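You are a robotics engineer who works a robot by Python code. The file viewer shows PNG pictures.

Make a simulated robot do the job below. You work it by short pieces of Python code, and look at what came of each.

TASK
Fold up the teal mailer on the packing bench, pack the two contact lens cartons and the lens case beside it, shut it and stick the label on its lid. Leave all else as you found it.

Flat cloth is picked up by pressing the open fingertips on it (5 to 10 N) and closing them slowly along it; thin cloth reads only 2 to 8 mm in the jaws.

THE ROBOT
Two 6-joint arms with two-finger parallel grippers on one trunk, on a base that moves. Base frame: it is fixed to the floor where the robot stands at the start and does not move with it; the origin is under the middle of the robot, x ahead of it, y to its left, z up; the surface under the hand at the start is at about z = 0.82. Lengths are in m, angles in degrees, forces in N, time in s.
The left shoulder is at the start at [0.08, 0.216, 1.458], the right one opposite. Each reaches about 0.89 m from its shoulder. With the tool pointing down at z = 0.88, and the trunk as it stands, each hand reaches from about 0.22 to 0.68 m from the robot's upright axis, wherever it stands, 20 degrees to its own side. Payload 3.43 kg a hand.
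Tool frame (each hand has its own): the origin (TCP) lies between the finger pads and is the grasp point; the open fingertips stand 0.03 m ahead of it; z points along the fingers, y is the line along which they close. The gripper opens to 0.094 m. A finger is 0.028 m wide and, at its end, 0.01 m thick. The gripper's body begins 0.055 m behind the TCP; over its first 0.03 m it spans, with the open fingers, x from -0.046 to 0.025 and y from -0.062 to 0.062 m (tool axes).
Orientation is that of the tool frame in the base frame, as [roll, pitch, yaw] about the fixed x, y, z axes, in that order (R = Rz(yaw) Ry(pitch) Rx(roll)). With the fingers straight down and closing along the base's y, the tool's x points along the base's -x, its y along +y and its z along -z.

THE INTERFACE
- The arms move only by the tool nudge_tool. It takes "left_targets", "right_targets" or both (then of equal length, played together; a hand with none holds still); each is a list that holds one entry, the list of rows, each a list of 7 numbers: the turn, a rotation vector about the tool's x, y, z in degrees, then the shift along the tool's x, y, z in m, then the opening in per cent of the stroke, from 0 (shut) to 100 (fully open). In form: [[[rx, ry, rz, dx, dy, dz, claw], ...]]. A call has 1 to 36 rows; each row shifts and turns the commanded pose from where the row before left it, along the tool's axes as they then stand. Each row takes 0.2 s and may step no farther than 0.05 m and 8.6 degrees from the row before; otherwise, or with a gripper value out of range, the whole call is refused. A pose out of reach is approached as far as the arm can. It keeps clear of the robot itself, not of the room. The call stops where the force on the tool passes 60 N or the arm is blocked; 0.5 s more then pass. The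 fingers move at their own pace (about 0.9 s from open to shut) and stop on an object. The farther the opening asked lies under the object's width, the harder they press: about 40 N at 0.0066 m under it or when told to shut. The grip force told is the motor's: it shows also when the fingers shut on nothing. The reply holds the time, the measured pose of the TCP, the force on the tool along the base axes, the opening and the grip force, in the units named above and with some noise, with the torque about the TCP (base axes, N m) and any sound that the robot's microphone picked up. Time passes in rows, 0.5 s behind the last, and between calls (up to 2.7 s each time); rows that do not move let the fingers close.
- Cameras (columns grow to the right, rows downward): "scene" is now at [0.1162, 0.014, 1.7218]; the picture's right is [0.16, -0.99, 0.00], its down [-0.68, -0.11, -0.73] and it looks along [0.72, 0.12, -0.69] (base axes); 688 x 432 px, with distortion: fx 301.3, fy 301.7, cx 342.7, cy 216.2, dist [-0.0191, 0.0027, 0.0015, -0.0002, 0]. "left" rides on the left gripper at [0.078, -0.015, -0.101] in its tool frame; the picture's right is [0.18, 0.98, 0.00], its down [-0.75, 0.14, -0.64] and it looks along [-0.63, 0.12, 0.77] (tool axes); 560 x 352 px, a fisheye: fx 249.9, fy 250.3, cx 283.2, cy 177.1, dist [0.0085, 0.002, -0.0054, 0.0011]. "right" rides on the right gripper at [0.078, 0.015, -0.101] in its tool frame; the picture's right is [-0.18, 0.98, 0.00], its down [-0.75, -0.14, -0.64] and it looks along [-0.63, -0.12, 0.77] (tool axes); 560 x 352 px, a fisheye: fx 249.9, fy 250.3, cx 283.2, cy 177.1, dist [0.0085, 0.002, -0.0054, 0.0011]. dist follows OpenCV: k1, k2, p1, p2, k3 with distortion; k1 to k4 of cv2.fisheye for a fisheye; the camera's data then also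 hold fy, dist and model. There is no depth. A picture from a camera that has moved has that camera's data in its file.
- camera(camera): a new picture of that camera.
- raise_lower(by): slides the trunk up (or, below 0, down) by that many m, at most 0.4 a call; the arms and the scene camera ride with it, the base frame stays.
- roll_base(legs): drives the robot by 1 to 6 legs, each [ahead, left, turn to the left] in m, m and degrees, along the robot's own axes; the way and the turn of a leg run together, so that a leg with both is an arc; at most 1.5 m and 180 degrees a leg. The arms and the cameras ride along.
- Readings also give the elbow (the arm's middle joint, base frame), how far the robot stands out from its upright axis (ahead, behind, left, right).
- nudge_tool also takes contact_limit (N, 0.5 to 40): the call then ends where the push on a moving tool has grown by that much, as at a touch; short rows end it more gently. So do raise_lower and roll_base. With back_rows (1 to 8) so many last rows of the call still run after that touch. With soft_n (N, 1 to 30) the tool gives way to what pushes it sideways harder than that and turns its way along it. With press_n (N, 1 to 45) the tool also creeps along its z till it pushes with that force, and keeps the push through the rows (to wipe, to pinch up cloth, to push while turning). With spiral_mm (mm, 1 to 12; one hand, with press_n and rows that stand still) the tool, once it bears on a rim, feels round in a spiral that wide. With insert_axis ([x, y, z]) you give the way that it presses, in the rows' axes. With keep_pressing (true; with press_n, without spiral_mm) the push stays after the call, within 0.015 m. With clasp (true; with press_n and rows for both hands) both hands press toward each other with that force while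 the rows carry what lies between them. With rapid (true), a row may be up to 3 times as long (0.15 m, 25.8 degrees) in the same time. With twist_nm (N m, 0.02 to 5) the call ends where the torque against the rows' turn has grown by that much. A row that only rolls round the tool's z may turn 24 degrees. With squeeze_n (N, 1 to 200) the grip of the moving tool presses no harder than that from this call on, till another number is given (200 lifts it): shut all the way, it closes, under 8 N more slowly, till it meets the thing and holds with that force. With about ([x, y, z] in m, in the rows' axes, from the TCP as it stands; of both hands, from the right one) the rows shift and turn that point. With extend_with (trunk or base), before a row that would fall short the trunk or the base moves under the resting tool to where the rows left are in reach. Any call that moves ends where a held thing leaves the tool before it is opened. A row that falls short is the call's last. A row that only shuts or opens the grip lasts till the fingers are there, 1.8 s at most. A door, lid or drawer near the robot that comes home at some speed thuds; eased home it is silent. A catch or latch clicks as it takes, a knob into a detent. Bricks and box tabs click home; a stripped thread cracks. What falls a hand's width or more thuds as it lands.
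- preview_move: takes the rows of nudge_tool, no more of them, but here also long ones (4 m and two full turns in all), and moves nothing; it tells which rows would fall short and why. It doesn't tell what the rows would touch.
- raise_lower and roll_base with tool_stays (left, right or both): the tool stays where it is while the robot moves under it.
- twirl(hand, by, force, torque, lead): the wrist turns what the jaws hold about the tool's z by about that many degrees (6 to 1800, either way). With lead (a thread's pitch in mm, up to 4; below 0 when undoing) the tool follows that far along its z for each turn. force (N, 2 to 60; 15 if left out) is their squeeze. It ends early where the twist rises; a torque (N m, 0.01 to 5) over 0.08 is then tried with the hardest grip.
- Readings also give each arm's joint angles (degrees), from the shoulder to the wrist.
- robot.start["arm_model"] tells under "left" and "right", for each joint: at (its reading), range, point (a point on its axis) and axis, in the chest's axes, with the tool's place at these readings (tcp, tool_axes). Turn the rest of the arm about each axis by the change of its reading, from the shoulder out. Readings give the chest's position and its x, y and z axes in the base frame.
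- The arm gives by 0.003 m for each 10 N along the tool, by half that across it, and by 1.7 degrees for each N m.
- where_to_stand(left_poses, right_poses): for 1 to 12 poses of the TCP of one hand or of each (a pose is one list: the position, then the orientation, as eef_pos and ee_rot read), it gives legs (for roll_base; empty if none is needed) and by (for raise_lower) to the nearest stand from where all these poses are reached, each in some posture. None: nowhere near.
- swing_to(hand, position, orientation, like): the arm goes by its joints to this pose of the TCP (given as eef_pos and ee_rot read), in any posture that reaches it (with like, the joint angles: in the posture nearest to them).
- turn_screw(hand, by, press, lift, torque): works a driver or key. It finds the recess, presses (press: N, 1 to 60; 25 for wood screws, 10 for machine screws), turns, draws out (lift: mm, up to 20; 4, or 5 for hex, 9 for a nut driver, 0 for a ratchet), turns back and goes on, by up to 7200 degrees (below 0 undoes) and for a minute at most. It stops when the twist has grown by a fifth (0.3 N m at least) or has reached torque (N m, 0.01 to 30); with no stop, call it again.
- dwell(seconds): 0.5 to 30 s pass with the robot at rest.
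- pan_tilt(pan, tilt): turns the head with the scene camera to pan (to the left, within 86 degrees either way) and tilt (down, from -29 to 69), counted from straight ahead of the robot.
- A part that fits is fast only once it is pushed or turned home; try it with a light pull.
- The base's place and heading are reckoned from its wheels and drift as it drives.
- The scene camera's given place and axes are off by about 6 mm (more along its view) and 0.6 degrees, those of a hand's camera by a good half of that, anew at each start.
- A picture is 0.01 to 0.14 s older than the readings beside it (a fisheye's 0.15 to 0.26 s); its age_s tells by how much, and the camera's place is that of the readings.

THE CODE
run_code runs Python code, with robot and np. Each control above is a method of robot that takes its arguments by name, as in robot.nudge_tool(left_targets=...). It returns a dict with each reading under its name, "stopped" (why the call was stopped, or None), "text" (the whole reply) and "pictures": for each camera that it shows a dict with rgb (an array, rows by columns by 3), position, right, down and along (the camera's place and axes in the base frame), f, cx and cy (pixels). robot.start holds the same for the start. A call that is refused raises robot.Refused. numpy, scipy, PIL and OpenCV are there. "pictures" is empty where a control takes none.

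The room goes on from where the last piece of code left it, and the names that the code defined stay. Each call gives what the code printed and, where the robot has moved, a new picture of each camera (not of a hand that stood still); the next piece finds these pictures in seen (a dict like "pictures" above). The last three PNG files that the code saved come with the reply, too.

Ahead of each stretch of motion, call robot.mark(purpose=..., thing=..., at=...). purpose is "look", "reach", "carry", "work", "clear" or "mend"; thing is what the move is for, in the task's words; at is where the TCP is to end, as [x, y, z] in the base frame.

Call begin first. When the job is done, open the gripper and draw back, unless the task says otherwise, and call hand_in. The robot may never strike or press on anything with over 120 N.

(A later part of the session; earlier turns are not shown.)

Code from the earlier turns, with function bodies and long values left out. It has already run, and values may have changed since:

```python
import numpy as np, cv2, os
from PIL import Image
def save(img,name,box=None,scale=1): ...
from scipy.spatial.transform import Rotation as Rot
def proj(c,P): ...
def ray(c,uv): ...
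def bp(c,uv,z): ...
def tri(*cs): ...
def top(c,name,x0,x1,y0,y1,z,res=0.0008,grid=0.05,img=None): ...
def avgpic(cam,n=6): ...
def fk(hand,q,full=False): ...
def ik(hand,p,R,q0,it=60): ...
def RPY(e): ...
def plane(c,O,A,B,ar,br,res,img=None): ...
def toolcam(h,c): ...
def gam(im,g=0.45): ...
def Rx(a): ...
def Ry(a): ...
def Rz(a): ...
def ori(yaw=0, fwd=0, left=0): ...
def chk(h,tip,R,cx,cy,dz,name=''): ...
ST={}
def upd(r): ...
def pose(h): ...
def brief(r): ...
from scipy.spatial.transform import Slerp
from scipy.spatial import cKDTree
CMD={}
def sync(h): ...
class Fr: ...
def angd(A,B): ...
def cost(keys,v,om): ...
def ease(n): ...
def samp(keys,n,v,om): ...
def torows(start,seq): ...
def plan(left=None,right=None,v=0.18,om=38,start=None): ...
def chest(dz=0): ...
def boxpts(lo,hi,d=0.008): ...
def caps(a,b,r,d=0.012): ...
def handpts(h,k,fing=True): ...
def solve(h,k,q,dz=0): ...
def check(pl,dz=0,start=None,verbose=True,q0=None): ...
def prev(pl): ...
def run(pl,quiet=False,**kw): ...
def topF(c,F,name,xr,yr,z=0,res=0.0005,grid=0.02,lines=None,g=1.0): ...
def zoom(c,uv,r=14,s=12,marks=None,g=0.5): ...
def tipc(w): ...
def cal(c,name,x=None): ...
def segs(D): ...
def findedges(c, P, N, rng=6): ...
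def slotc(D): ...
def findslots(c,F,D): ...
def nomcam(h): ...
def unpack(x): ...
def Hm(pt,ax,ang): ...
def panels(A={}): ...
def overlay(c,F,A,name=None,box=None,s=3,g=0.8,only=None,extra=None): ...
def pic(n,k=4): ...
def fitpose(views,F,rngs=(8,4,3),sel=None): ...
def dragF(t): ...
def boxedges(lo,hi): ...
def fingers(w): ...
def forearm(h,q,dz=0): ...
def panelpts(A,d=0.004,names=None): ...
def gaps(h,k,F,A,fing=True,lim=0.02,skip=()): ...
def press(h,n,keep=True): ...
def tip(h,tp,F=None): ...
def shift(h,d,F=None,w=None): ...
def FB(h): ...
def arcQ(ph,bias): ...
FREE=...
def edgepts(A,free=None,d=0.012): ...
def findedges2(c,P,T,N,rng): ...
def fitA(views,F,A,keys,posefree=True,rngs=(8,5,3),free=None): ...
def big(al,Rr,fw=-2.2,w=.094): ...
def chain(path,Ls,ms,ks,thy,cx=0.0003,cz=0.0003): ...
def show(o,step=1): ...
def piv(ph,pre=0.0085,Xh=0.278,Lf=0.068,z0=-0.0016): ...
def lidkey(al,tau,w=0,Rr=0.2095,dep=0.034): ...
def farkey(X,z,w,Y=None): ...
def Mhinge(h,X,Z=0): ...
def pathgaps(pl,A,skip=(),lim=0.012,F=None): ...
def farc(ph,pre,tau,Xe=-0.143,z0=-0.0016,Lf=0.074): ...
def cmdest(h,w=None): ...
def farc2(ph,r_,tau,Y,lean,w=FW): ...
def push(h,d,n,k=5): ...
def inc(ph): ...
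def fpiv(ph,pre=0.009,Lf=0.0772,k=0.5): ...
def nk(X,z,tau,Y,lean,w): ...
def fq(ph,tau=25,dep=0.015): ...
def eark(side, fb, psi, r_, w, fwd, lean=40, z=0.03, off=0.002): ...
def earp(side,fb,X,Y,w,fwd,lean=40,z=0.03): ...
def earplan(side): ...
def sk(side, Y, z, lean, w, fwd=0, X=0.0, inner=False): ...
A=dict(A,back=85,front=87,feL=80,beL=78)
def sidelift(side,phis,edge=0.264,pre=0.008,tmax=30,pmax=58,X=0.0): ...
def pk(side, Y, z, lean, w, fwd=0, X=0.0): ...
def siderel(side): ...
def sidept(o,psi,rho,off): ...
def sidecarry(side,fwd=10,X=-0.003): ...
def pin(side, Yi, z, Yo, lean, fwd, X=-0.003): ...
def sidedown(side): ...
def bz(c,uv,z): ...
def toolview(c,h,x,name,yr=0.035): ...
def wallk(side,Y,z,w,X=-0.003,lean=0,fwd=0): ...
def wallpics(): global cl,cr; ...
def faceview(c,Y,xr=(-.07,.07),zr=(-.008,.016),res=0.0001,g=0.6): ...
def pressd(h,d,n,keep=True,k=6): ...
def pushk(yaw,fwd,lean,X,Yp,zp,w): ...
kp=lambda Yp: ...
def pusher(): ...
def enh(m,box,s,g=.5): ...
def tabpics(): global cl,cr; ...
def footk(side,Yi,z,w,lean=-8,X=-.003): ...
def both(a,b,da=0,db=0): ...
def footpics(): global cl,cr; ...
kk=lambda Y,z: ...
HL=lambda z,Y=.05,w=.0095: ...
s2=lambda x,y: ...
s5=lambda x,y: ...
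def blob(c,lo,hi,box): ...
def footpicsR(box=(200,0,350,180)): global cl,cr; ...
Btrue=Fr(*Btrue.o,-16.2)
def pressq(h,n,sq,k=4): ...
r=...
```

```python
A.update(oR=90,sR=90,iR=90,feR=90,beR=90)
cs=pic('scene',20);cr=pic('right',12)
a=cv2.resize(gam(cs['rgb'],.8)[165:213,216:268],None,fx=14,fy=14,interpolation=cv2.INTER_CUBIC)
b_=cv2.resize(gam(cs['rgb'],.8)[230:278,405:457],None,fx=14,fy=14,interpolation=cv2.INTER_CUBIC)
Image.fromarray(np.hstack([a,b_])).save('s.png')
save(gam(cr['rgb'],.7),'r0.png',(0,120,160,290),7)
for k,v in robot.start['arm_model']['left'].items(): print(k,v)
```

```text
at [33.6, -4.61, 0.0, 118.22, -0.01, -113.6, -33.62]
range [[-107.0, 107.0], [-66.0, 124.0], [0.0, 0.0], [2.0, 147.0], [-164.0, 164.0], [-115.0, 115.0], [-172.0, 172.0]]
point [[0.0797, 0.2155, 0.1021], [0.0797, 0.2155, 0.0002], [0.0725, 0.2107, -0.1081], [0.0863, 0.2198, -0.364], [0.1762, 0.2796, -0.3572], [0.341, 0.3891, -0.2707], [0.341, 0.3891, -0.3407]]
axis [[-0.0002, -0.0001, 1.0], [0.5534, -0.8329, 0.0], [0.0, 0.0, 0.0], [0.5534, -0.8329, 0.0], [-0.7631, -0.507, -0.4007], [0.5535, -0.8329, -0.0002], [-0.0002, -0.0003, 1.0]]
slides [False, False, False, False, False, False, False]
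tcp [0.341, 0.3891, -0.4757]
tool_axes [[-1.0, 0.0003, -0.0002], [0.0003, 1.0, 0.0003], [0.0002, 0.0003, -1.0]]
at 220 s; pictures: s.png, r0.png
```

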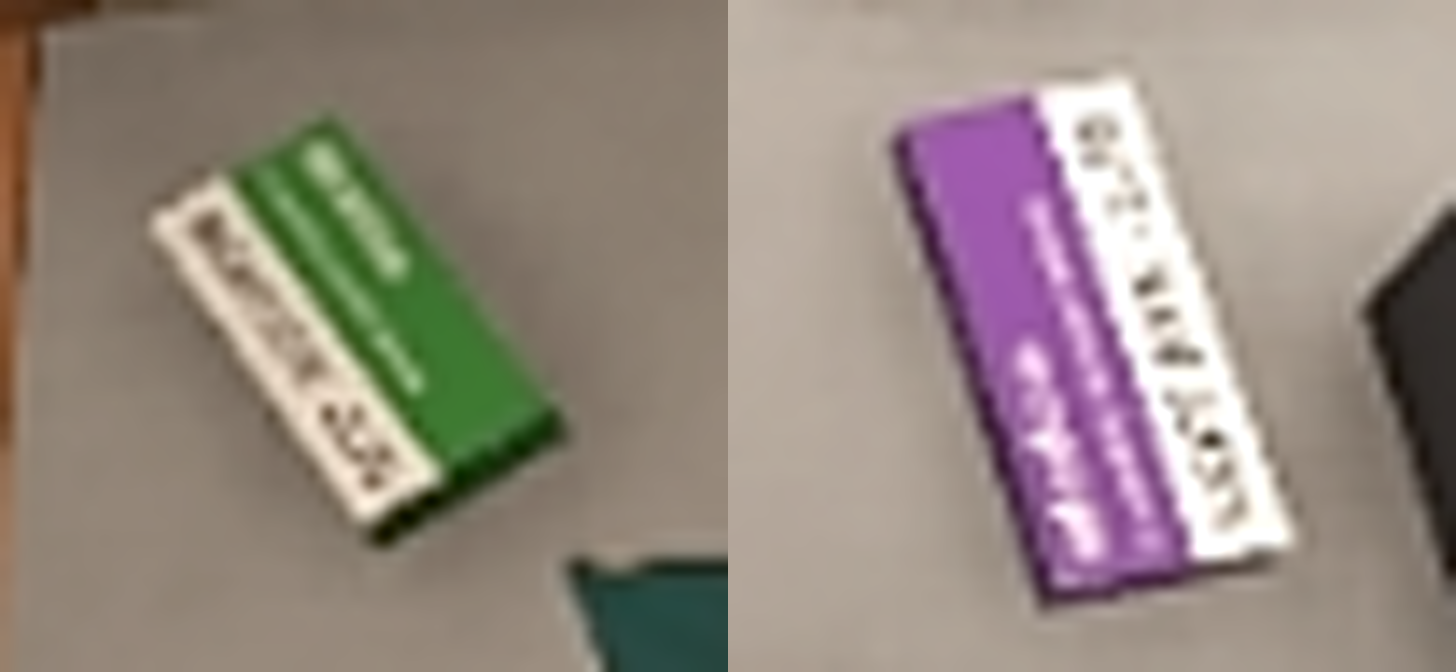

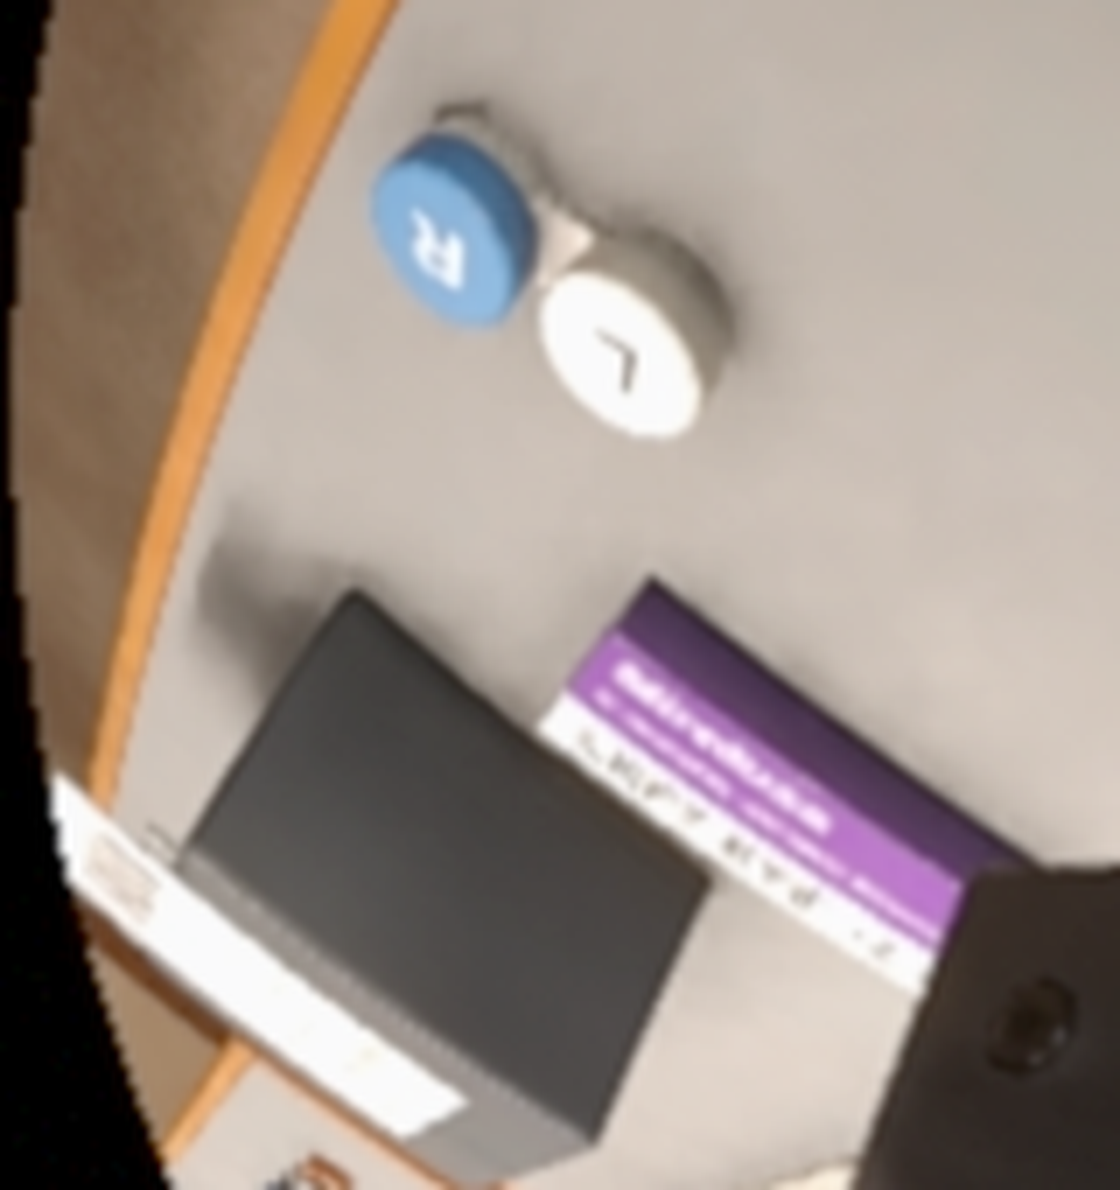

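```python
ZT=0.8202
g=lambda x,y:(216+(x+.5)/14-.5,165+(y+.5)/14-.5);pp=lambda x,y:(405+(x-728+.5)/14-.5,230+(y+.5)/14-.5);rr=lambda x,y:((x+.5)/7-.5,120+(y+.5)/7-.5)
pb0=bp(cr,rr(653,574),ZT);print('purple near-left bottom',pb0,bp(cs,pp(1040,612),ZT))
for h in(.016,.018,.02,.022,.025): print(h,bp(cr,rr(617,628),ZT+h),bp(cr,rr(535,728),ZT+h),'| green',bp(cs,g(365,528),ZT+h),bp(cs,g(378,552),ZT))
def rectfit(P):
    P=np.array(P);c=P.mean(0);u=(P[0]+P[1]-P[2]-P[3])/2;v=(P[0]+P[3]-P[1]-P[2])/2
    print('c',c,'L',round(np.linalg.norm(u),4),'W',round(np.linalg.norm(v),4),'yaw',round(np.degrees(np.arctan2(u[1],u[0])),1),round(np.degrees(np.arctan2(v[1],v[0]))-90,1));return c,np.degrees(np.arctan2(u[1],u[0]))
h=.02
cG,yG=rectfit([bp(cs,g(*p),ZT+h) for p in[(147,218),(332,110),(558,405),(365,528)]])
cP,yP=rectfit([bp(cs,pp(*p),ZT+h) for p in[(905,130),(1128,72),(1298,547),(1055,595)]])
print('case',bp(cr,rr(447,243),.836),bp(cr,rr(620,355),.836),tri((cr,rr(447,243)),(cs,(416.6,296.0)))[0])
print('disp',bp(cr,rr(356,587),ZT),bp(cr,rr(712,880),ZT))
```

```text
purple near-left bottom [0.5969 0.0083 0.8202] [0.5957 0.0053 0.8202]
0.016 [0.5957 0.0125 0.8362] [ 0.6028 -0.0444  0.8362] | green [0.8719 0.6089 0.8362] [0.8744 0.6107 0.8202]
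0.018 [0.595  0.0162 0.8382] [ 0.602  -0.04    0.8382] | green [0.8707 0.6082 0.8382] [0.8744 0.6107 0.8202]
0.02 [0.5943 0.0199 0.8402] [ 0.6012 -0.0355  0.8402] | green [0.8695 0.6075 0.8402] [0.8744 0.6107 0.8202]
0.022 [0.5935 0.0235 0.8422] [ 0.6004 -0.0311  0.8422] | green [0.8683 0.6067 0.8422] [0.8744 0.6107 0.8202]
0.025 [0.5924 0.0291 0.8452] [ 0.5991 -0.0245  0.8452] | green [0.8664 0.6056 0.8452] [0.8744 0.6107 0.8202]
c [0.9338 0.6188 0.8402] L 0.1165 W 0.0551 yaw 35.3 36.6
c [ 0.6544 -0.0125  0.8402] L 0.1147 W 0.056 yaw 7.9 10.6
case [0.5296 0.0605 0.836 ] [0.5607 0.0745 0.836 ] [0.5272 0.0501 0.8284]
disp [ 0.5586 -0.0896  0.8202] [ 0.6646 -0.0822  0.8202]
at 220 s; pictures: none, as the robot has not moved
```

```python
h=.014
cG,yG=rectfit([bp(cs,g(*p),ZT+h) for p in[(147,218),(332,110),(558,405),(365,528)]])
cP,yP=rectfit([bp(cs,pp(*p),ZT+h) for p in[(905,130),(1128,72),(1298,547),(1055,595)]])
B=Btrue
FG=Fr(cG[0],cG[1],ZT,35.8);FP=Fr(cP[0],cP[1]+.002,ZT,8.8)
cb,cw=bp(cr,rr(447,243),.834),bp(cr,rr(620,355),.834);FC=Fr(*((cb+cw)/2)[:2],ZT,np.degrees(np.arctan2(*(cw-cb)[[1,0]])));print(FC,np.linalg.norm(cw-cb))
TP=(0,0,.03)
def lidF(al,F=None,back=85.5):
    # origin on the lid hinge, z along the lid, -x the lid's inner normal
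    F=F or B;H=np.array([.069+.0765*np.cos(np.radians(back)),0,.0765*np.sin(np.radians(back))]);return F.P(H),F.R@Ry(-al)
def flapk(side,al,fa,w,back=0.0,tilt=32,s=.092,d=.038,F=None):
    o,R=lidF(al,F);Rf=R@Rz(side*(fa-90));Rt=Rf@ori(0,tilt,0)
    tipp=o+R@np.array([0,side*.097,s])+Rf@np.array([-d,0,0])-back*Rt[:,2]
    return [tipp-Rt@np.array(TP),Rt,w]
def tuckT(al,ph,rho=.069):
    o,R=lidF(al);return o+R@np.array([-rho*np.sin(np.radians(ph)),0,.1335+rho*np.cos(np.radians(ph))])
T={'green12':('left',FG.key([0,0,.006],ori(0,12,0),.07,TP)),'green20':('left',FG.key([0,0,.007],ori(0,20,0),.07,TP)),
 'purple':('right',FP.key([0,0,.004],ori(0,0,0),.07,TP)),'case':('right',FC.key([0,0,.003],ori(90,0,0),.08,TP)),
 'plG':('left',B.key([.0045,.05,.008],ori(0,12,0),.06,TP)),'plP':('right',B.key([.0045,-.05,.006],ori(0,0,0),.06,TP)),'plC':('right',B.key([0,0,.005],ori(90,0,0),.08,TP)),
 'tuck0L':('left',B.key(B.inv(tuckT(-3,10)),ori(0,28,0),0,TP)),'tuck1L':('left',B.key(B.inv(tuckT(12,75)),ori(0,28,0),0,TP))}
for s_,hh in((1,'left'),(-1,'right')):
    for n,al,fa in(('f0',-3,0),('f1',-3,93),('f2',45,93)): T[n+hh[0]]=(hh,flapk(s_,al,fa,0))
def reach(hh,k,dz,q0=None):
    q=np.array(q0 if q0 is not None else ST[hh+'_joint angles']);p0,R0=pose(hh);Rs=Slerp([0,1],Rot.from_matrix([R0,k[1]]))
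    for t in np.linspace(.1,1,10): q,e=solve(hh,[p0+(k[0]-p0)*t+[0,0,dz*(1-t)],Rs(t).as_matrix(),0],q,dz)
    return q,e
for n,(hh,k) in T.items():
    print(n,*[f"| {dz} {'X' if e>1.5e-3 else ' '}{np.round(q[[0,1,3,4,5,6]]).astype(int)}" for dz in(0,-.08,-.14) for q,e in[reach(hh,k,dz)]])
```

```text
c [0.9379 0.6211 0.8342] L 0.1172 W 0.0555 yaw 35.3 36.6
c [ 0.6566 -0.0145  0.8342] L 0.1155 W 0.0564 yaw 7.9 10.6
Fr(0.5453,0.0645,0.8202,24.32) 0.03457890415374587
green12 | 0 X[ 11  51   2  -7 -42  31] | -0.08 X[ 11  49  18  -6 -57  30] | -0.14  [ 11  42  44  -6 -75  28]
green20 | 0 X[ 10  48   5 -14 -36  37] | -0.08  [ 10  39  36 -11 -58  33] | -0.14  [ 10  35  55 -10 -72  30]
purple | 0  [ 11   2  80   0 -82 -22] | -0.08  [ 11   1  96   0 -97 -22] | -0.14  [  11    2  106    0 -108  -22]
case | 0  [  -1  -17   98    0  -82 -116] | -0.08  [  -1  -18  114    0  -96 -116] | -0.14  [  -1  -18  124    0 -107 -116]
plG | 0  [-11  -8  91   1 -71  -3] | -0.08  [-11 -10 107   1 -85  -3] | -0.14  [-11  -9 117   1 -96  -3]
plP | 0  [-41  11  70   0 -81  54] | -0.08  [-41   9  87   0 -96  54] | -0.14  [ -41    9   97    0 -106   54]
plC | 0  [-45  18  59   0 -77 -31] | -0.08  [-45  15  78   0 -93 -31] | -0.14  [ -45   16   88    0 -104  -31]
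tuck0L | 0  [ -20   -1  129   -3 -101    5] | -0.08 X[ -20    9  136   -3 -115    4] | -0.14 X[ -20   19  140   -4 -115    3]
tuck1L | 0  [-23 -21 134  -4 -85   9] | -0.08  [ -23  -15  145   -4 -103    7] | -0.14 X[ -23   -6  147   -5 -115    6]
f0l | 0  [  14   21   78   30 -114 -108] | -0.08 X[  14   23   89   34 -115 -100] | -0.14 X[  15   27   96   39 -115  -92]
f1l | 0  [ -2 -13 120   4 -79  -8] | -0.08  [ -2  -8 131   4 -94  -7] | -0.14  [  -2   -2  138    4 -107   -6]
f2l | 0  [  17  -31   93  113  -31 -121] | -0.08  [ 17 -37 112  91 -28 -96] | -0.14  [ 17 -40 124  74 -30 -76]
f0r | 0  [ -7  -1 106  31 -95 -62] | -0.08  [  -7    3  117   32 -107  -55] | -0.14 X[  -7    8  123   35 -115  -48]
f1r | 0  [-47  -2 109 -26 -94  59] | -0.08  [ -47    2  120  -27 -107   53] | -0.14 X[ -47    7  126  -29 -115   47]
f2r | 0  [-78  -4  73 -76 -89 113] | -0.08  [-78  -8  93 -76 -93  98] | -0.14  [-78 -10 105 -77 -95  88]
at 220 s; pictures: none, as the robot has not moved
```

```python
cmdest('left',.0095);cmdest('right',.0095)
DZ=-.10
kG=lambda z,w=.078,b=0:FG.key([-b,0,z],ori(0,14,0),w,TP);kP=lambda z,w=.078:FP.key([0,0,z],ori(0,0,0),w,TP)
pR=B.inv(pose('right')[0])
kl=[shift('left',[0,0,.02]),B.key([-.012,.055,.10],ori(0,8,0),.03,TP),B.key([-.005,.19,.135],ori(18,10,0),.06,TP),B.key([.09,.29,.15],ori(40,12,0),.078,TP),kG(.05-DZ,b=.008)]
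kr=[B.key([pR[0],pR[1],.052],ori(0,0,0),.026,TP),B.key([pR[0],pR[1],.062],ori(0,0,0),.03,TP),B.key([0,-.112,.105],ori(2,0,0),.04,TP),B.key([.01,-.22,.135],ori(12,0,0),.07,TP),kP(.05-DZ)]
pl=plan(left=kl,right=kr,v=0.2,om=38);q=check(pl);pathgaps(pl,A,lim=.02);prev(pl)
PPall=B.P(np.vstack(list(panelpts(A).values())));TBx=cKDTree(PPall)
def armgap(hh,seq,dz=0,q0=None):
    q=np.array(q0 if q0 is not None else ST[hh+'_joint angles']);m=9
    for k in seq:
        q,e=solve(hh,k,q,dz);m=min(m,TBx.query(forearm(hh,q,dz))[0].min())
    return round(m,3),round(e,4),np.round(q)
print(armgap('left',pl['left']),armgap('left',[kG(.05,b=.008),kG(.007)],DZ,q['left']))
```

```text
rows 14 hand gap (np.float64(0.048), 0) body z {'left': (np.float64(0.098), 0), 'right': (np.float64(0.131), 0)} unreach [] dq {'left': 12, 'right': 8} q end {'left': array([ 11.,  38.,   0.,  51.,  -7., -77.,  28.]), 'right': array([  11.,    2.,    0.,  107.,   -0., -109.,  -22.])}
  gaps left {'floor': (0.013, 0), 'oL': (0.02, 0), 'sL': (0.018, 0), 'iL': (0.018, 0)}
  gaps right {'beR': (0.006, 0), 'feR': (0.006, 0), 'oR': (0.004, 0), 'sR': (0.005, 0), 'iR': (0.007, 0)}
every row is in reach
(np.float64(0.077), np.float64(0.0), array([ 11.,  38.,   0.,  51.,  -7., -77.,  28.])) (np.float64(0.064), np.float64(0.0), array([ 11.,  43.,   0.,  34.,  -7., -65.,  29.]))
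at 220 s; pictures: scene
```

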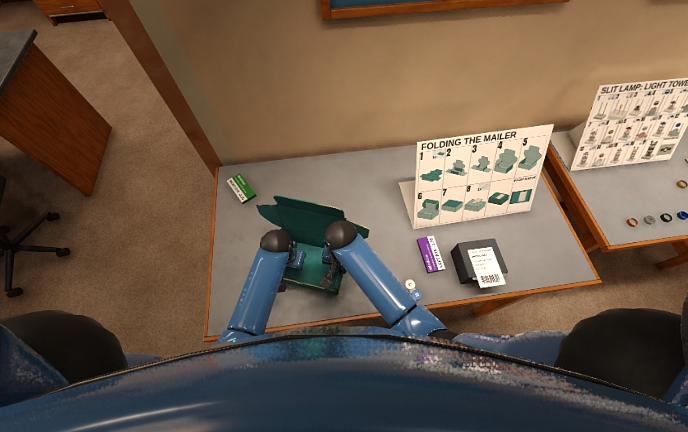

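```python
k_open=B.key([pR[0],pR[1],.053],ori(0,0,0),.028,TP)
st={'left':CMD['left'],'right':k_open}
kr=[B.key([pR[0],pR[1],.075],ori(0,0,0),.03,TP)]+kr[2:]
p2=plan(left=kl,right=kr,v=0.2,om=38,start=st)
pl={'left':[CMD['left']]*3+p2['left'],'right':[k_open]*3+p2['right']}
robot.mark(purpose='reach',thing='contact lens cartons',at=[float(x) for x in kG(.05)[0]])
r=run(pl,quiet=True);print(r['stopped'])
if not r['stopped']:
    r=upd(robot.raise_lower(by=DZ));brief(r)
    for hh in('left','right'): sync(hh)
    print(FG.inv(pose('left')[0]+pose('left')[1]@np.array(TP)),FP.inv(pose('right')[0]+pose('right')[1]@np.array(TP)))
```

```text
None
t 226.7 stopped: None
  left [0.9276, 0.6138, 0.8905] [179.3, 13.4, -144.5] F [-0.1, 0.2, 0.1] T [0.0, -0.03, -0.01] w 0.0786 0.1 q [10.8, 37.8, 0.0, 50.4, -6.9, -76.6, 28.1]
  right [0.6579, -0.0132, 0.8956] [180.0, -1.1, -171.3] F [0.6, 0.0, 0.0] T [-0.03, -0.03, 0.0] w 0.078 0.1 q [11.0, 1.4, 0.0, 106.3, -0.4, -108.6, -22.2]
  chest z 1.4004
[-0.0057  0.0004  0.0411] [ 0.0006 -0.0009  0.0454]
at 227 s; pictures: scene, right, left
```

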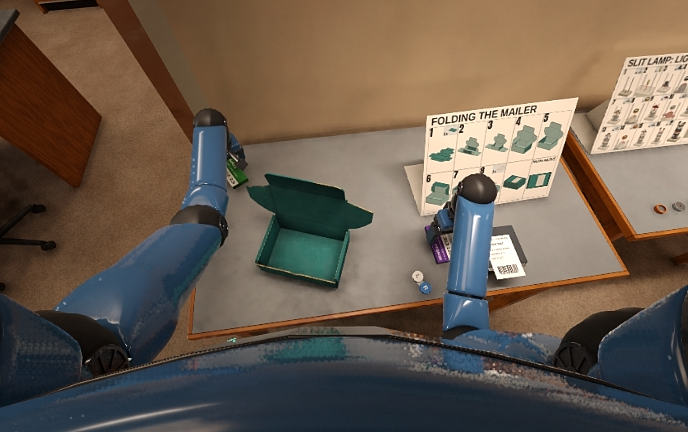

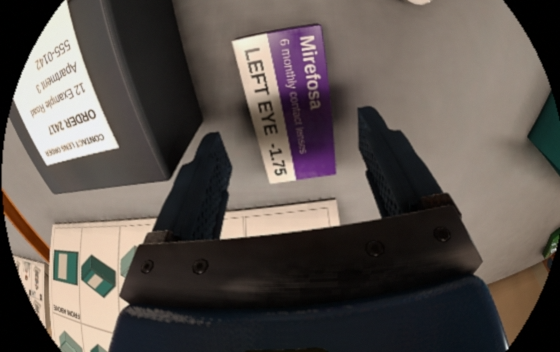

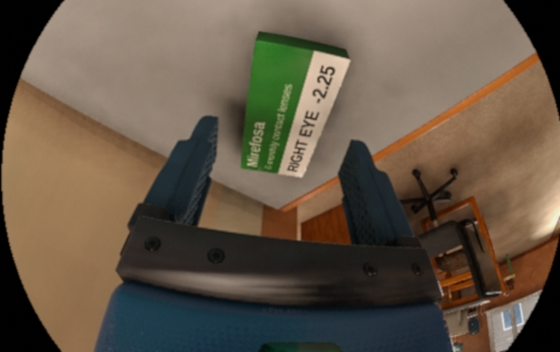

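```python
cs=pic('scene',8);cl=pic('left',6);cr=pic('right',6)
def cart(F,L=.114,W=.055,h=.014): return [F.P(np.array([[L/2,W/2,z],[L/2,-W/2,z],[-L/2,-W/2,z],[-L/2,W/2,z]])) for z in(0,h)]
overlay(cl,B,None,'l.png',box=(130,0,430,260),s=3.5,extra=cart(FG));overlay(cr,B,None,'r.png',box=(130,0,430,260),s=3.5,extra=cart(FP))
overlay(cs,B,A,'s.png',box=(180,150,500,360),s=4)
```

```text
at 227 s; pictures: l.png, r.png, s.png
```

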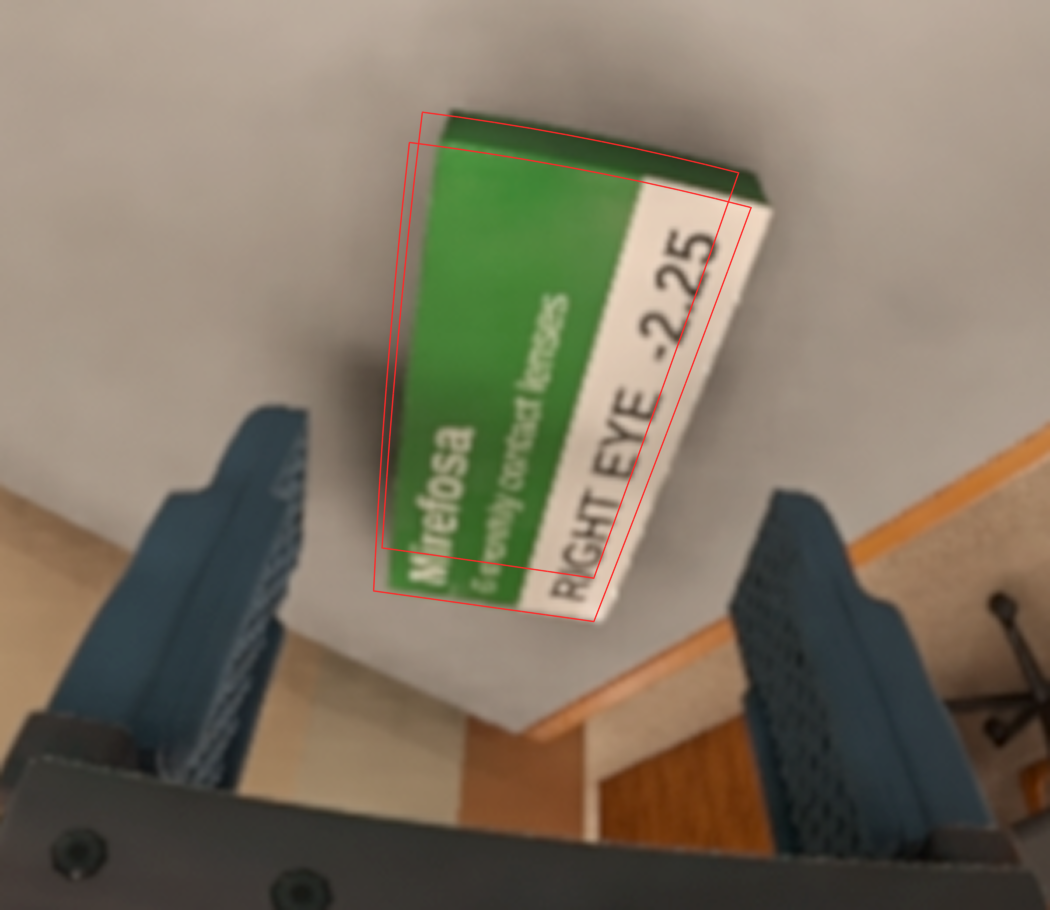

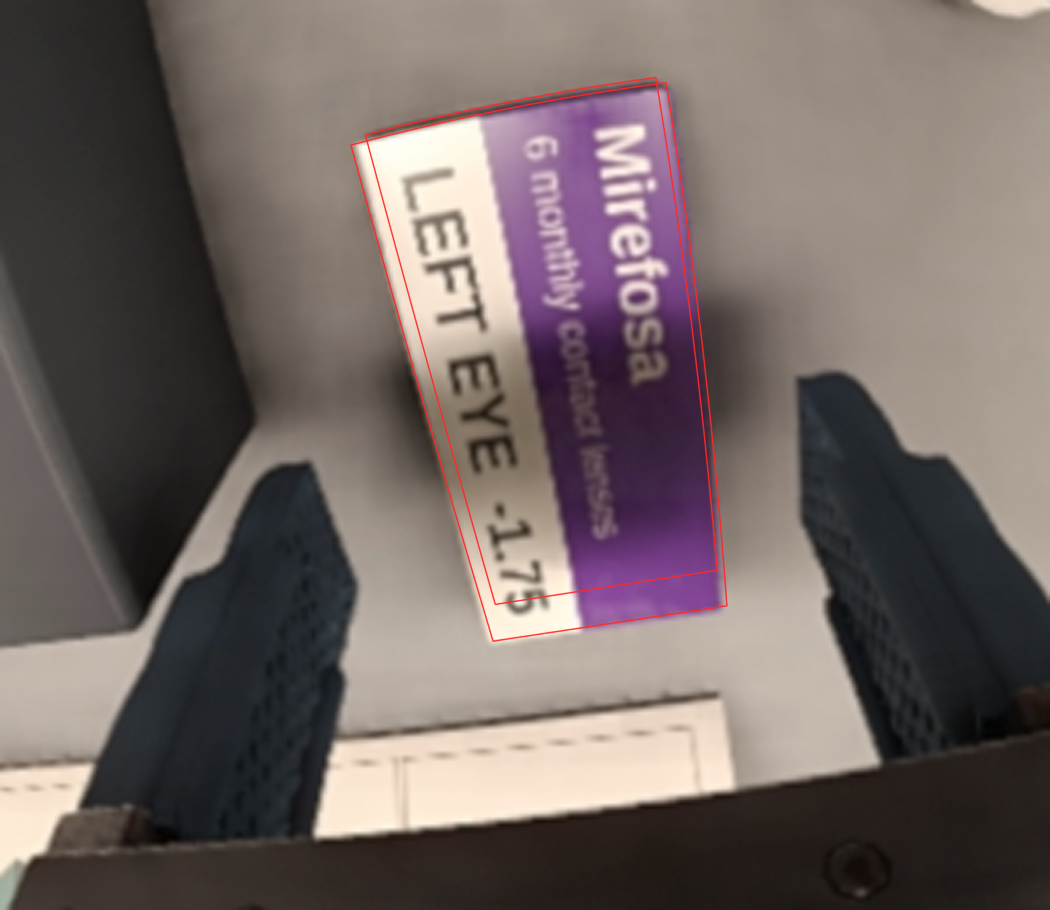

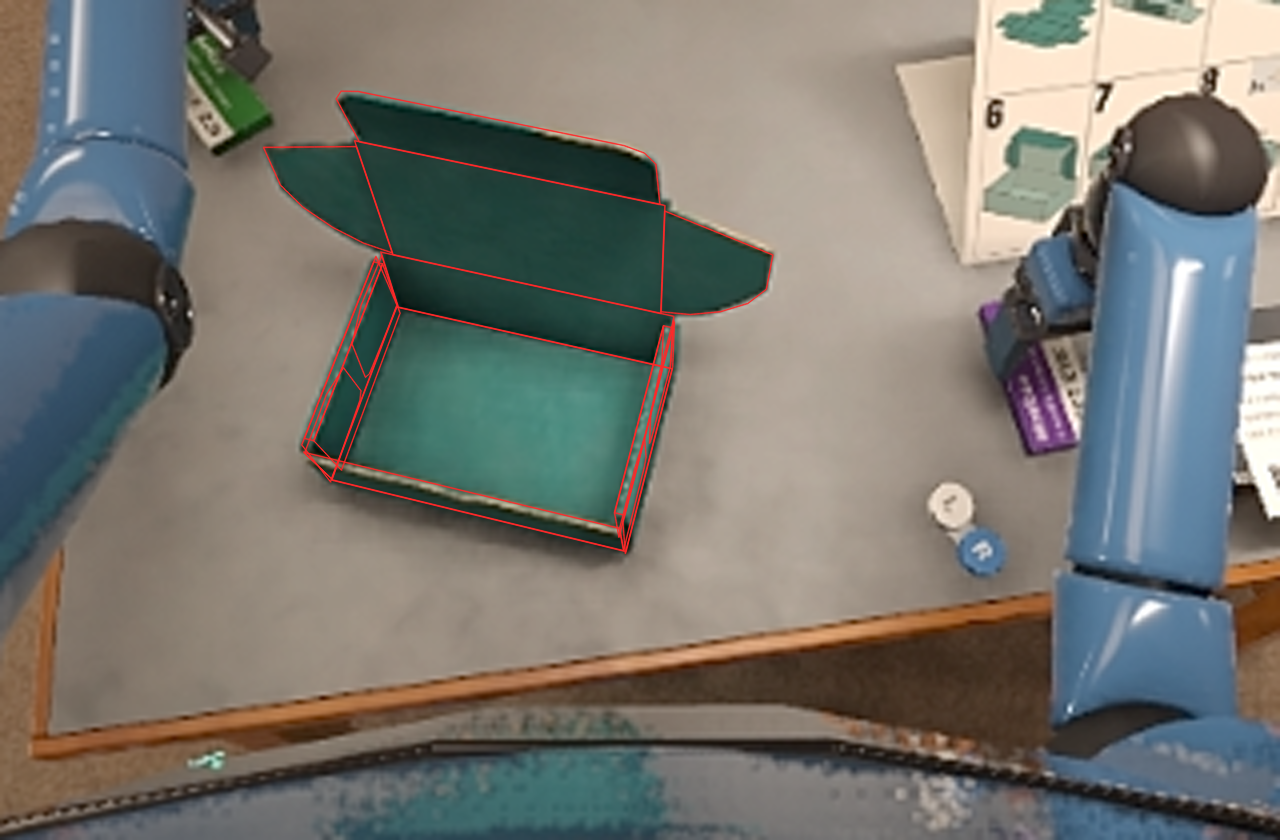

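```python
u=lambda x,y:(130+(x+.5)/3.5-.5,(y+.5)/3.5-.5)
cG,yG=rectfit([bp(cl,u(*p),ZT+.014) for p in[(603,622),(388,592),(441,142),(773,206)]])
cP,yP=rectfit([bp(cr,u(*p),ZT+.014) for p in[(722,606),(490,641),(350,145),(664,88)]])
FG=Fr(cG[0],cG[1],ZT,yG);FP=Fr(cP[0],cP[1],ZT,yP)
robot.mark(purpose='reach',thing='contact lens cartons',at=[float(x) for x in kG(.006)[0]])
pl=plan(left=[kG(.025,.074),kG(.006,.072)],right=[kP(.025,.074),kP(.0035,.072)],v=0.08)
r=run(pl)
kk={'left':[kG(.006,0.04)],'right':[kP(.0035,0.04)]}
r=run(kk,squeeze_n=15)
```

```text
c [0.9353 0.6237 0.8342] L 0.1148 W 0.0536 yaw 35.2 36.0
c [ 0.6569 -0.013   0.8342] L 0.1135 W 0.0546 yaw 8.5 8.3
t 228.2 stopped: None
  left [0.9288, 0.6203, 0.8539] [-179.7, 13.8, -144.7] F [-0.5, 0.5, 0.6] T [-0.04, 0.03, 0.0] w 0.0726 0.0 q [11.6, 40.2, 0.0, 39.4, -6.3, -67.1, 27.8]
  right [0.6568, -0.0112, 0.8524] [-179.8, 0.2, -171.3] F [-0.1, 0.1, 0.7] T [0.02, 0.0, -0.01] w 0.072 0.0 q [11.0, -0.2, 0.0, 100.5, -0.1, -100.0, -22.1]
  >> left joints allow a turn about the tool's z of: [200.0, -140.0]
  >> right joints allow a turn about the tool's z of: [190.0, -150.0]
  chest z 1.4004
  err left [-0.0006  0.0008 -0.0014] 0.35
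  err right [-0.0001  0.0018 -0.0013] 0.34
t 230.3 stopped: None
  left [0.9286, 0.6204, 0.8544] [-179.8, 13.8, -144.6] F [-0.2, -0.6, 0.7] T [0.01, -0.08, 0.01] w 0.0539 12.1 q [11.6, 40.2, 0.0, 39.3, -6.3, -67.2, 27.8]
  right [0.6565, -0.0113, 0.8523] [-179.8, 0.2, -171.3] F [0.0, -0.6, 0.7] T [0.01, 0.0, -0.03] w 0.054 11.6 q [11.1, -0.1, 0.0, 100.4, -0.1, -100.0, -22.1]
  >> left joints allow a turn about the tool's z of: [200.0, -140.0]
  >> right joints allow a turn about the tool's z of: [190.0, -150.0]
  chest z 1.4004
  err left [-0.0008  0.0009 -0.0009] 0.31
  err right [-0.0004  0.0017 -0.0014] 0.34
at 230 s; pictures: scene, right, left
```

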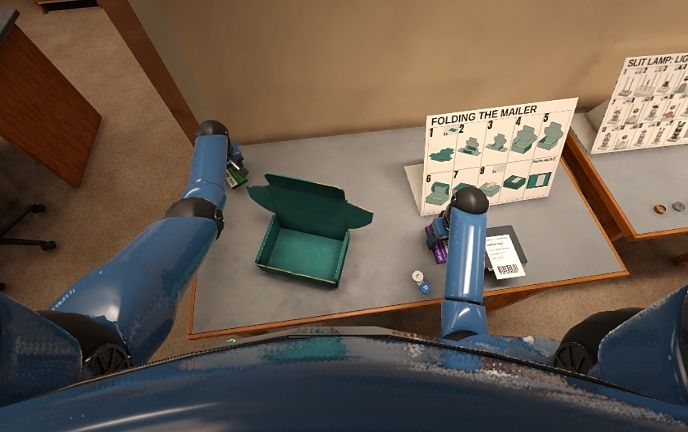

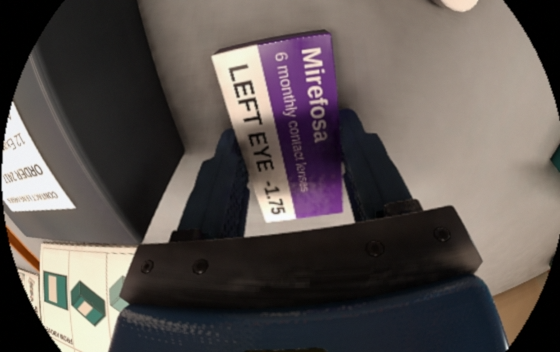

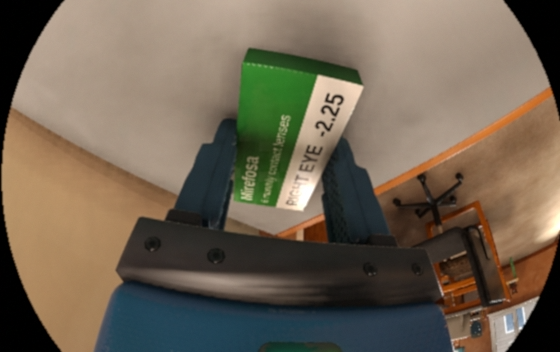

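```python
tG=tip('left',TP,FG);tP=tip('right',TP,FP);print(tG,tP)
FREE2={k:v for k,v in FREE.items() if k in('tuck','dL','dR','front')}
B1,A1=fitA([cs],B,A,['back','lid','front','tuck'],free=FREE2)
robot.mark(purpose='carry',thing='contact lens cartons',at=[float(x) for x in B.P(np.array([.0045,-.05,.04]))])
r=upd(robot.raise_lower(by=0.10));brief(r)
for hh in('left','right'): sync(hh);CMD[hh][2]=.04
gk=lambda X,Y,z,yaw=0,w=.04:B.key([X+tG[0],Y,z+tG[2]+.00125],ori(yaw,14,0),w,TP)
pk_=lambda X,Y,z,yaw=0,w=.04:B.key([X+tP[0],Y,z+tP[2]+.00125],ori(yaw,0,0),w,TP)
kr=[pk_(.02,-.25,.105,14),pk_(-.004,-.16,.105,4),pk_(.0,-.07,.105),pk_(.003,-.049,.085),pk_(.004,-.049,.03)]
kl=[gk(.12,.31,.105,42),gk(.01,.27,.11,15),gk(-.005,.20,.11,2)]
pl=plan(left=kl,right=kr,v=0.16,om=30);q=check(pl);pathgaps(pl,A,lim=.02)
def loadgap(seq,t0,tilt,L=.114,W=.055,h=.014):
    P=boxpts([-L/2,-W/2,0],[L/2,W/2,h],.004)-t0;R0=ori(0,tilt,0);m=(9,0)
    for i,k in enumerate(seq):
        Q=k[0]+k[1]@np.array(TP)+P@R0@k[1].T;m=min(m,(round(float(TBx.query(Q)[0].min()),3),i))
    return m
print(loadgap(pl['left'],tG,14),loadgap(pl['right'],tP,0))
```

```text
[-0.0002  0.0011  0.0051] [-0.0001  0.0016  0.0021]
n [26] rms 0.52 Fr(0.6370,0.3746,0.8217,-16.06) {'back': 84.7, 'lid': 2.1, 'front': 86.3, 'tuck': 8.6}
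t 232.1 stopped: None
  left [0.9292, 0.6196, 0.9534] [-179.8, 13.9, -144.6] F [-0.3, -1.0, -0.5] T [0.01, 0.02, -0.03] w 0.0539 11.9 q [11.6, 39.8, 0.0, 40.3, -6.3, -67.6, 27.8]
  right [0.6574, -0.0127, 0.9532] [-179.8, 0.1, -171.3] F [-0.1, -1.3, -0.2] T [0.0, -0.02, 0.0] w 0.0539 12.0 q [11.0, -0.2, 0.0, 100.8, -0.2, -100.4, -22.1]
  chest z 1.4983
rows 15 hand gap (np.float64(0.148), 14) body z {'left': (np.float64(0.181), 0), 'right': (np.float64(0.12), 14)} unreach [] dq {'left': 10, 'right': 9} q end {'left': array([ 17.,  -6.,   0., 108.,   7., -90., -28.]), 'right': array([-41.,   9.,   0.,  77.,  -0., -86.,  55.])}
  gaps left {}
  gaps right {'sR': (0.016, 13), 'iR': (0.016, 13)}
(0.029, 14) (0.011, 14)
at 232 s; pictures: scene, right, left
```

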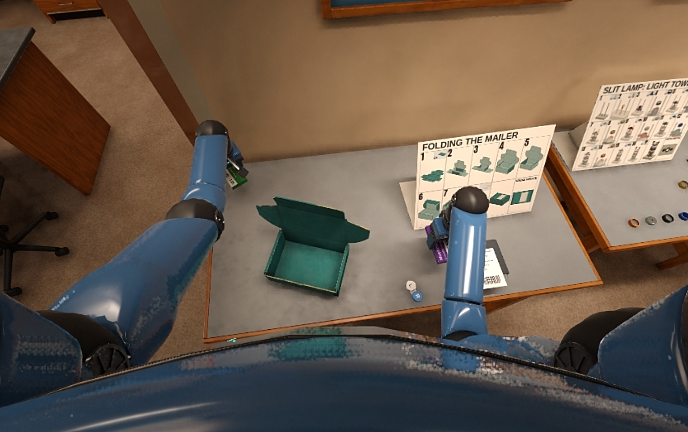

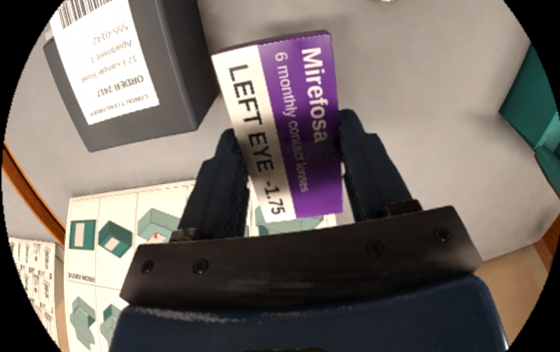

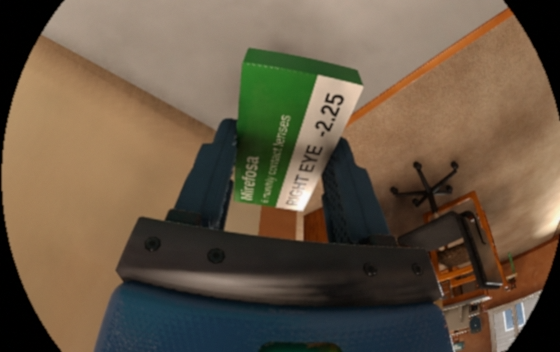

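```python
import inspect
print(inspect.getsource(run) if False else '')
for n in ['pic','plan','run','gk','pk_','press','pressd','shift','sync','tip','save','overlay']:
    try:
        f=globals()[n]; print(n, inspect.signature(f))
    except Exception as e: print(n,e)
print(CMD)
print(kl);print(kr)
r=robot.camera(camera='scene')
print(r['text'][:1500])
save(r['pictures']['scene']['rgb'],'s.png') if False else None
from PIL import Image
Image.fromarray(r['pictures']['scene']['rgb']).resize((1376,864),Image.LANCZOS).save('/tmp/s.png')
```

```text
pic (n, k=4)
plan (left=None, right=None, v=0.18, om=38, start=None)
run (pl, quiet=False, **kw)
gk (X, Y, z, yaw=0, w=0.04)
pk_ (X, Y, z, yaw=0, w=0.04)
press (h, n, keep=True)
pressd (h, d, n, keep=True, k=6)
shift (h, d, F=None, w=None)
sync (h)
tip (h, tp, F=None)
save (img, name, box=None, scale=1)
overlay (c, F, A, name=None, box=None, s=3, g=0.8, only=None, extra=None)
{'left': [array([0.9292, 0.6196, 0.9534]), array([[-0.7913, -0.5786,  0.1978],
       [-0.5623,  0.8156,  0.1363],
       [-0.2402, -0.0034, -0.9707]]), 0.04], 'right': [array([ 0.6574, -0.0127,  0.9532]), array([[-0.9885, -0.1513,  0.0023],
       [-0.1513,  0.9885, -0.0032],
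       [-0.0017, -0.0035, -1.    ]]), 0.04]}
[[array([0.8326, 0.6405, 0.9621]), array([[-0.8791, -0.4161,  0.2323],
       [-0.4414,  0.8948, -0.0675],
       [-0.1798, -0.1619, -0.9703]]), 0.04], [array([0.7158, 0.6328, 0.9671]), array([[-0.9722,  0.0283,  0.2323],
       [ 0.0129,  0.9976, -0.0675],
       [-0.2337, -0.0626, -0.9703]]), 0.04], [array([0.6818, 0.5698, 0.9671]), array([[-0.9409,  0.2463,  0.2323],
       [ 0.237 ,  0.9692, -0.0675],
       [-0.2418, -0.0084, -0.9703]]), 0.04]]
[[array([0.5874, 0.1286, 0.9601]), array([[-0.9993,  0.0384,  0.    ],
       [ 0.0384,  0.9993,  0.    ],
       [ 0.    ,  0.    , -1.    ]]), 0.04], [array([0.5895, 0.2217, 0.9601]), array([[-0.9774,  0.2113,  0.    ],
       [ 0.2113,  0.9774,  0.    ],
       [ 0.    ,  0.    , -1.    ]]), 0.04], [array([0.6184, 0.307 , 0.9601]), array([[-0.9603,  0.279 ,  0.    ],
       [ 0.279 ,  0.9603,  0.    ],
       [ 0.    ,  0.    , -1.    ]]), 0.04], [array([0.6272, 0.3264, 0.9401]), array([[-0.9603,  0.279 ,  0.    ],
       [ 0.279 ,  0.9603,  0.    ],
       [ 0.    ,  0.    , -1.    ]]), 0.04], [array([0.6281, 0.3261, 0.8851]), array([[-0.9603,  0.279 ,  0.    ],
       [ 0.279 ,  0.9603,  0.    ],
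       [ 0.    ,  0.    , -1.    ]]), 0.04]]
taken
at 232 s; pictures: s.png
```

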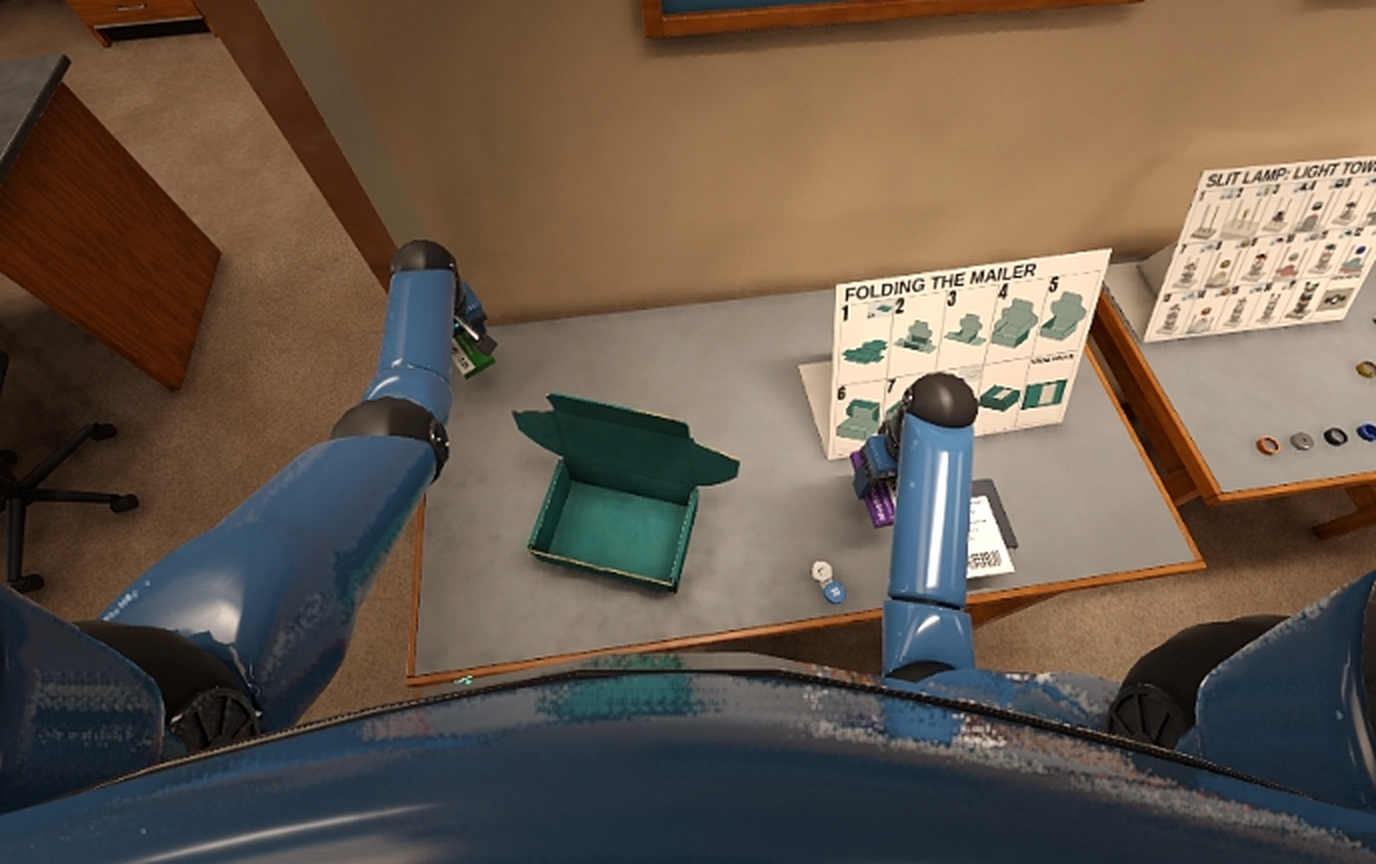

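```python
print(type(pl), {k:len(v) for k,v in pl.items()} if isinstance(pl,dict) else len(pl))
robot.mark(purpose='carry',thing='contact lens cartons',at=[float(x) for x in kr[-1][0]])
r=run(pl)
```

```text
<class 'dict'> {'left': 15, 'right': 15}
t 235.6 stopped: None
  left [0.6815, 0.5708, 0.967] [-179.8, 14.1, 165.8] F [0.2, -1.1, -0.2] T [0.0, 0.0, -0.02] w 0.0539 12.4 q [17.5, -6.3, 0.0, 108.8, 7.0, -90.2, -28.6]
  right [0.6274, 0.3263, 0.8863] [179.8, 0.2, 163.6] F [-0.9, 0.2, -0.4] T [-0.03, 0.01, -0.01] w 0.0539 12.1 q [-41.3, 8.8, 0.0, 77.8, 0.0, -86.3, 55.3]
  >> left joints allow a turn about the tool's z of: [140.0, -200.0]
  >> right joints allow a turn about the tool's z of: [110.0, -220.0]
  chest z 1.4992
  err left [-0.0003  0.001  -0.0001] 0.31
  err right [-0.0007  0.0002  0.0012] 0.35
at 236 s; pictures: scene, right, left
```

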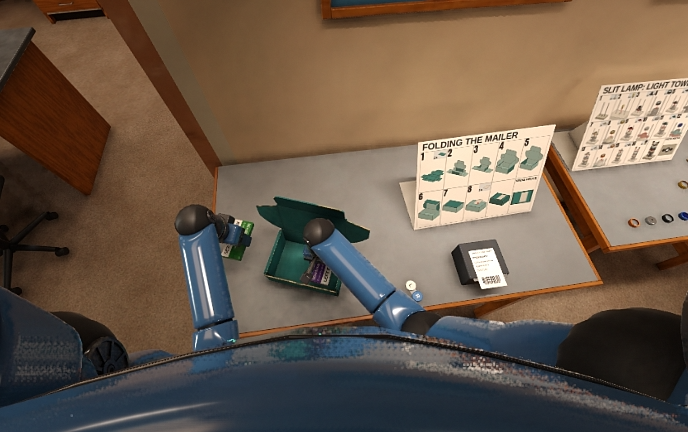

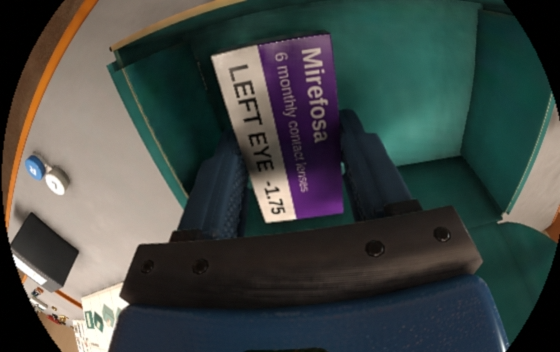

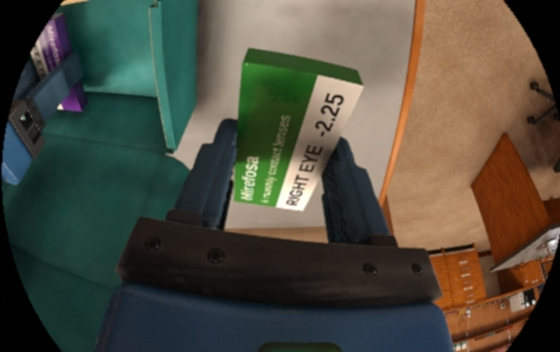

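```python
c=seen['right']
overlay(c,B,A,'/tmp/o.png',s=2.5)
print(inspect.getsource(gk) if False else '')
print(B.inv(np.array(ST['right'][0])) if False else '')
for z in (0,.03): print(pk_(.004,-.049,z))
print(B.inv(pose('right')[0]))
```

```text
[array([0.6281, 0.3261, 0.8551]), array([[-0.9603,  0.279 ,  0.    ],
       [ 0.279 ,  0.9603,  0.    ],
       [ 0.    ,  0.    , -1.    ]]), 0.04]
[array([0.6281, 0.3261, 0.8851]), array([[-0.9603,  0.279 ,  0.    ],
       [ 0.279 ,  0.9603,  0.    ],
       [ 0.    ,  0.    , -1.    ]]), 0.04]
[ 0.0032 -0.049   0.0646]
at 236 s; pictures: o.png
```

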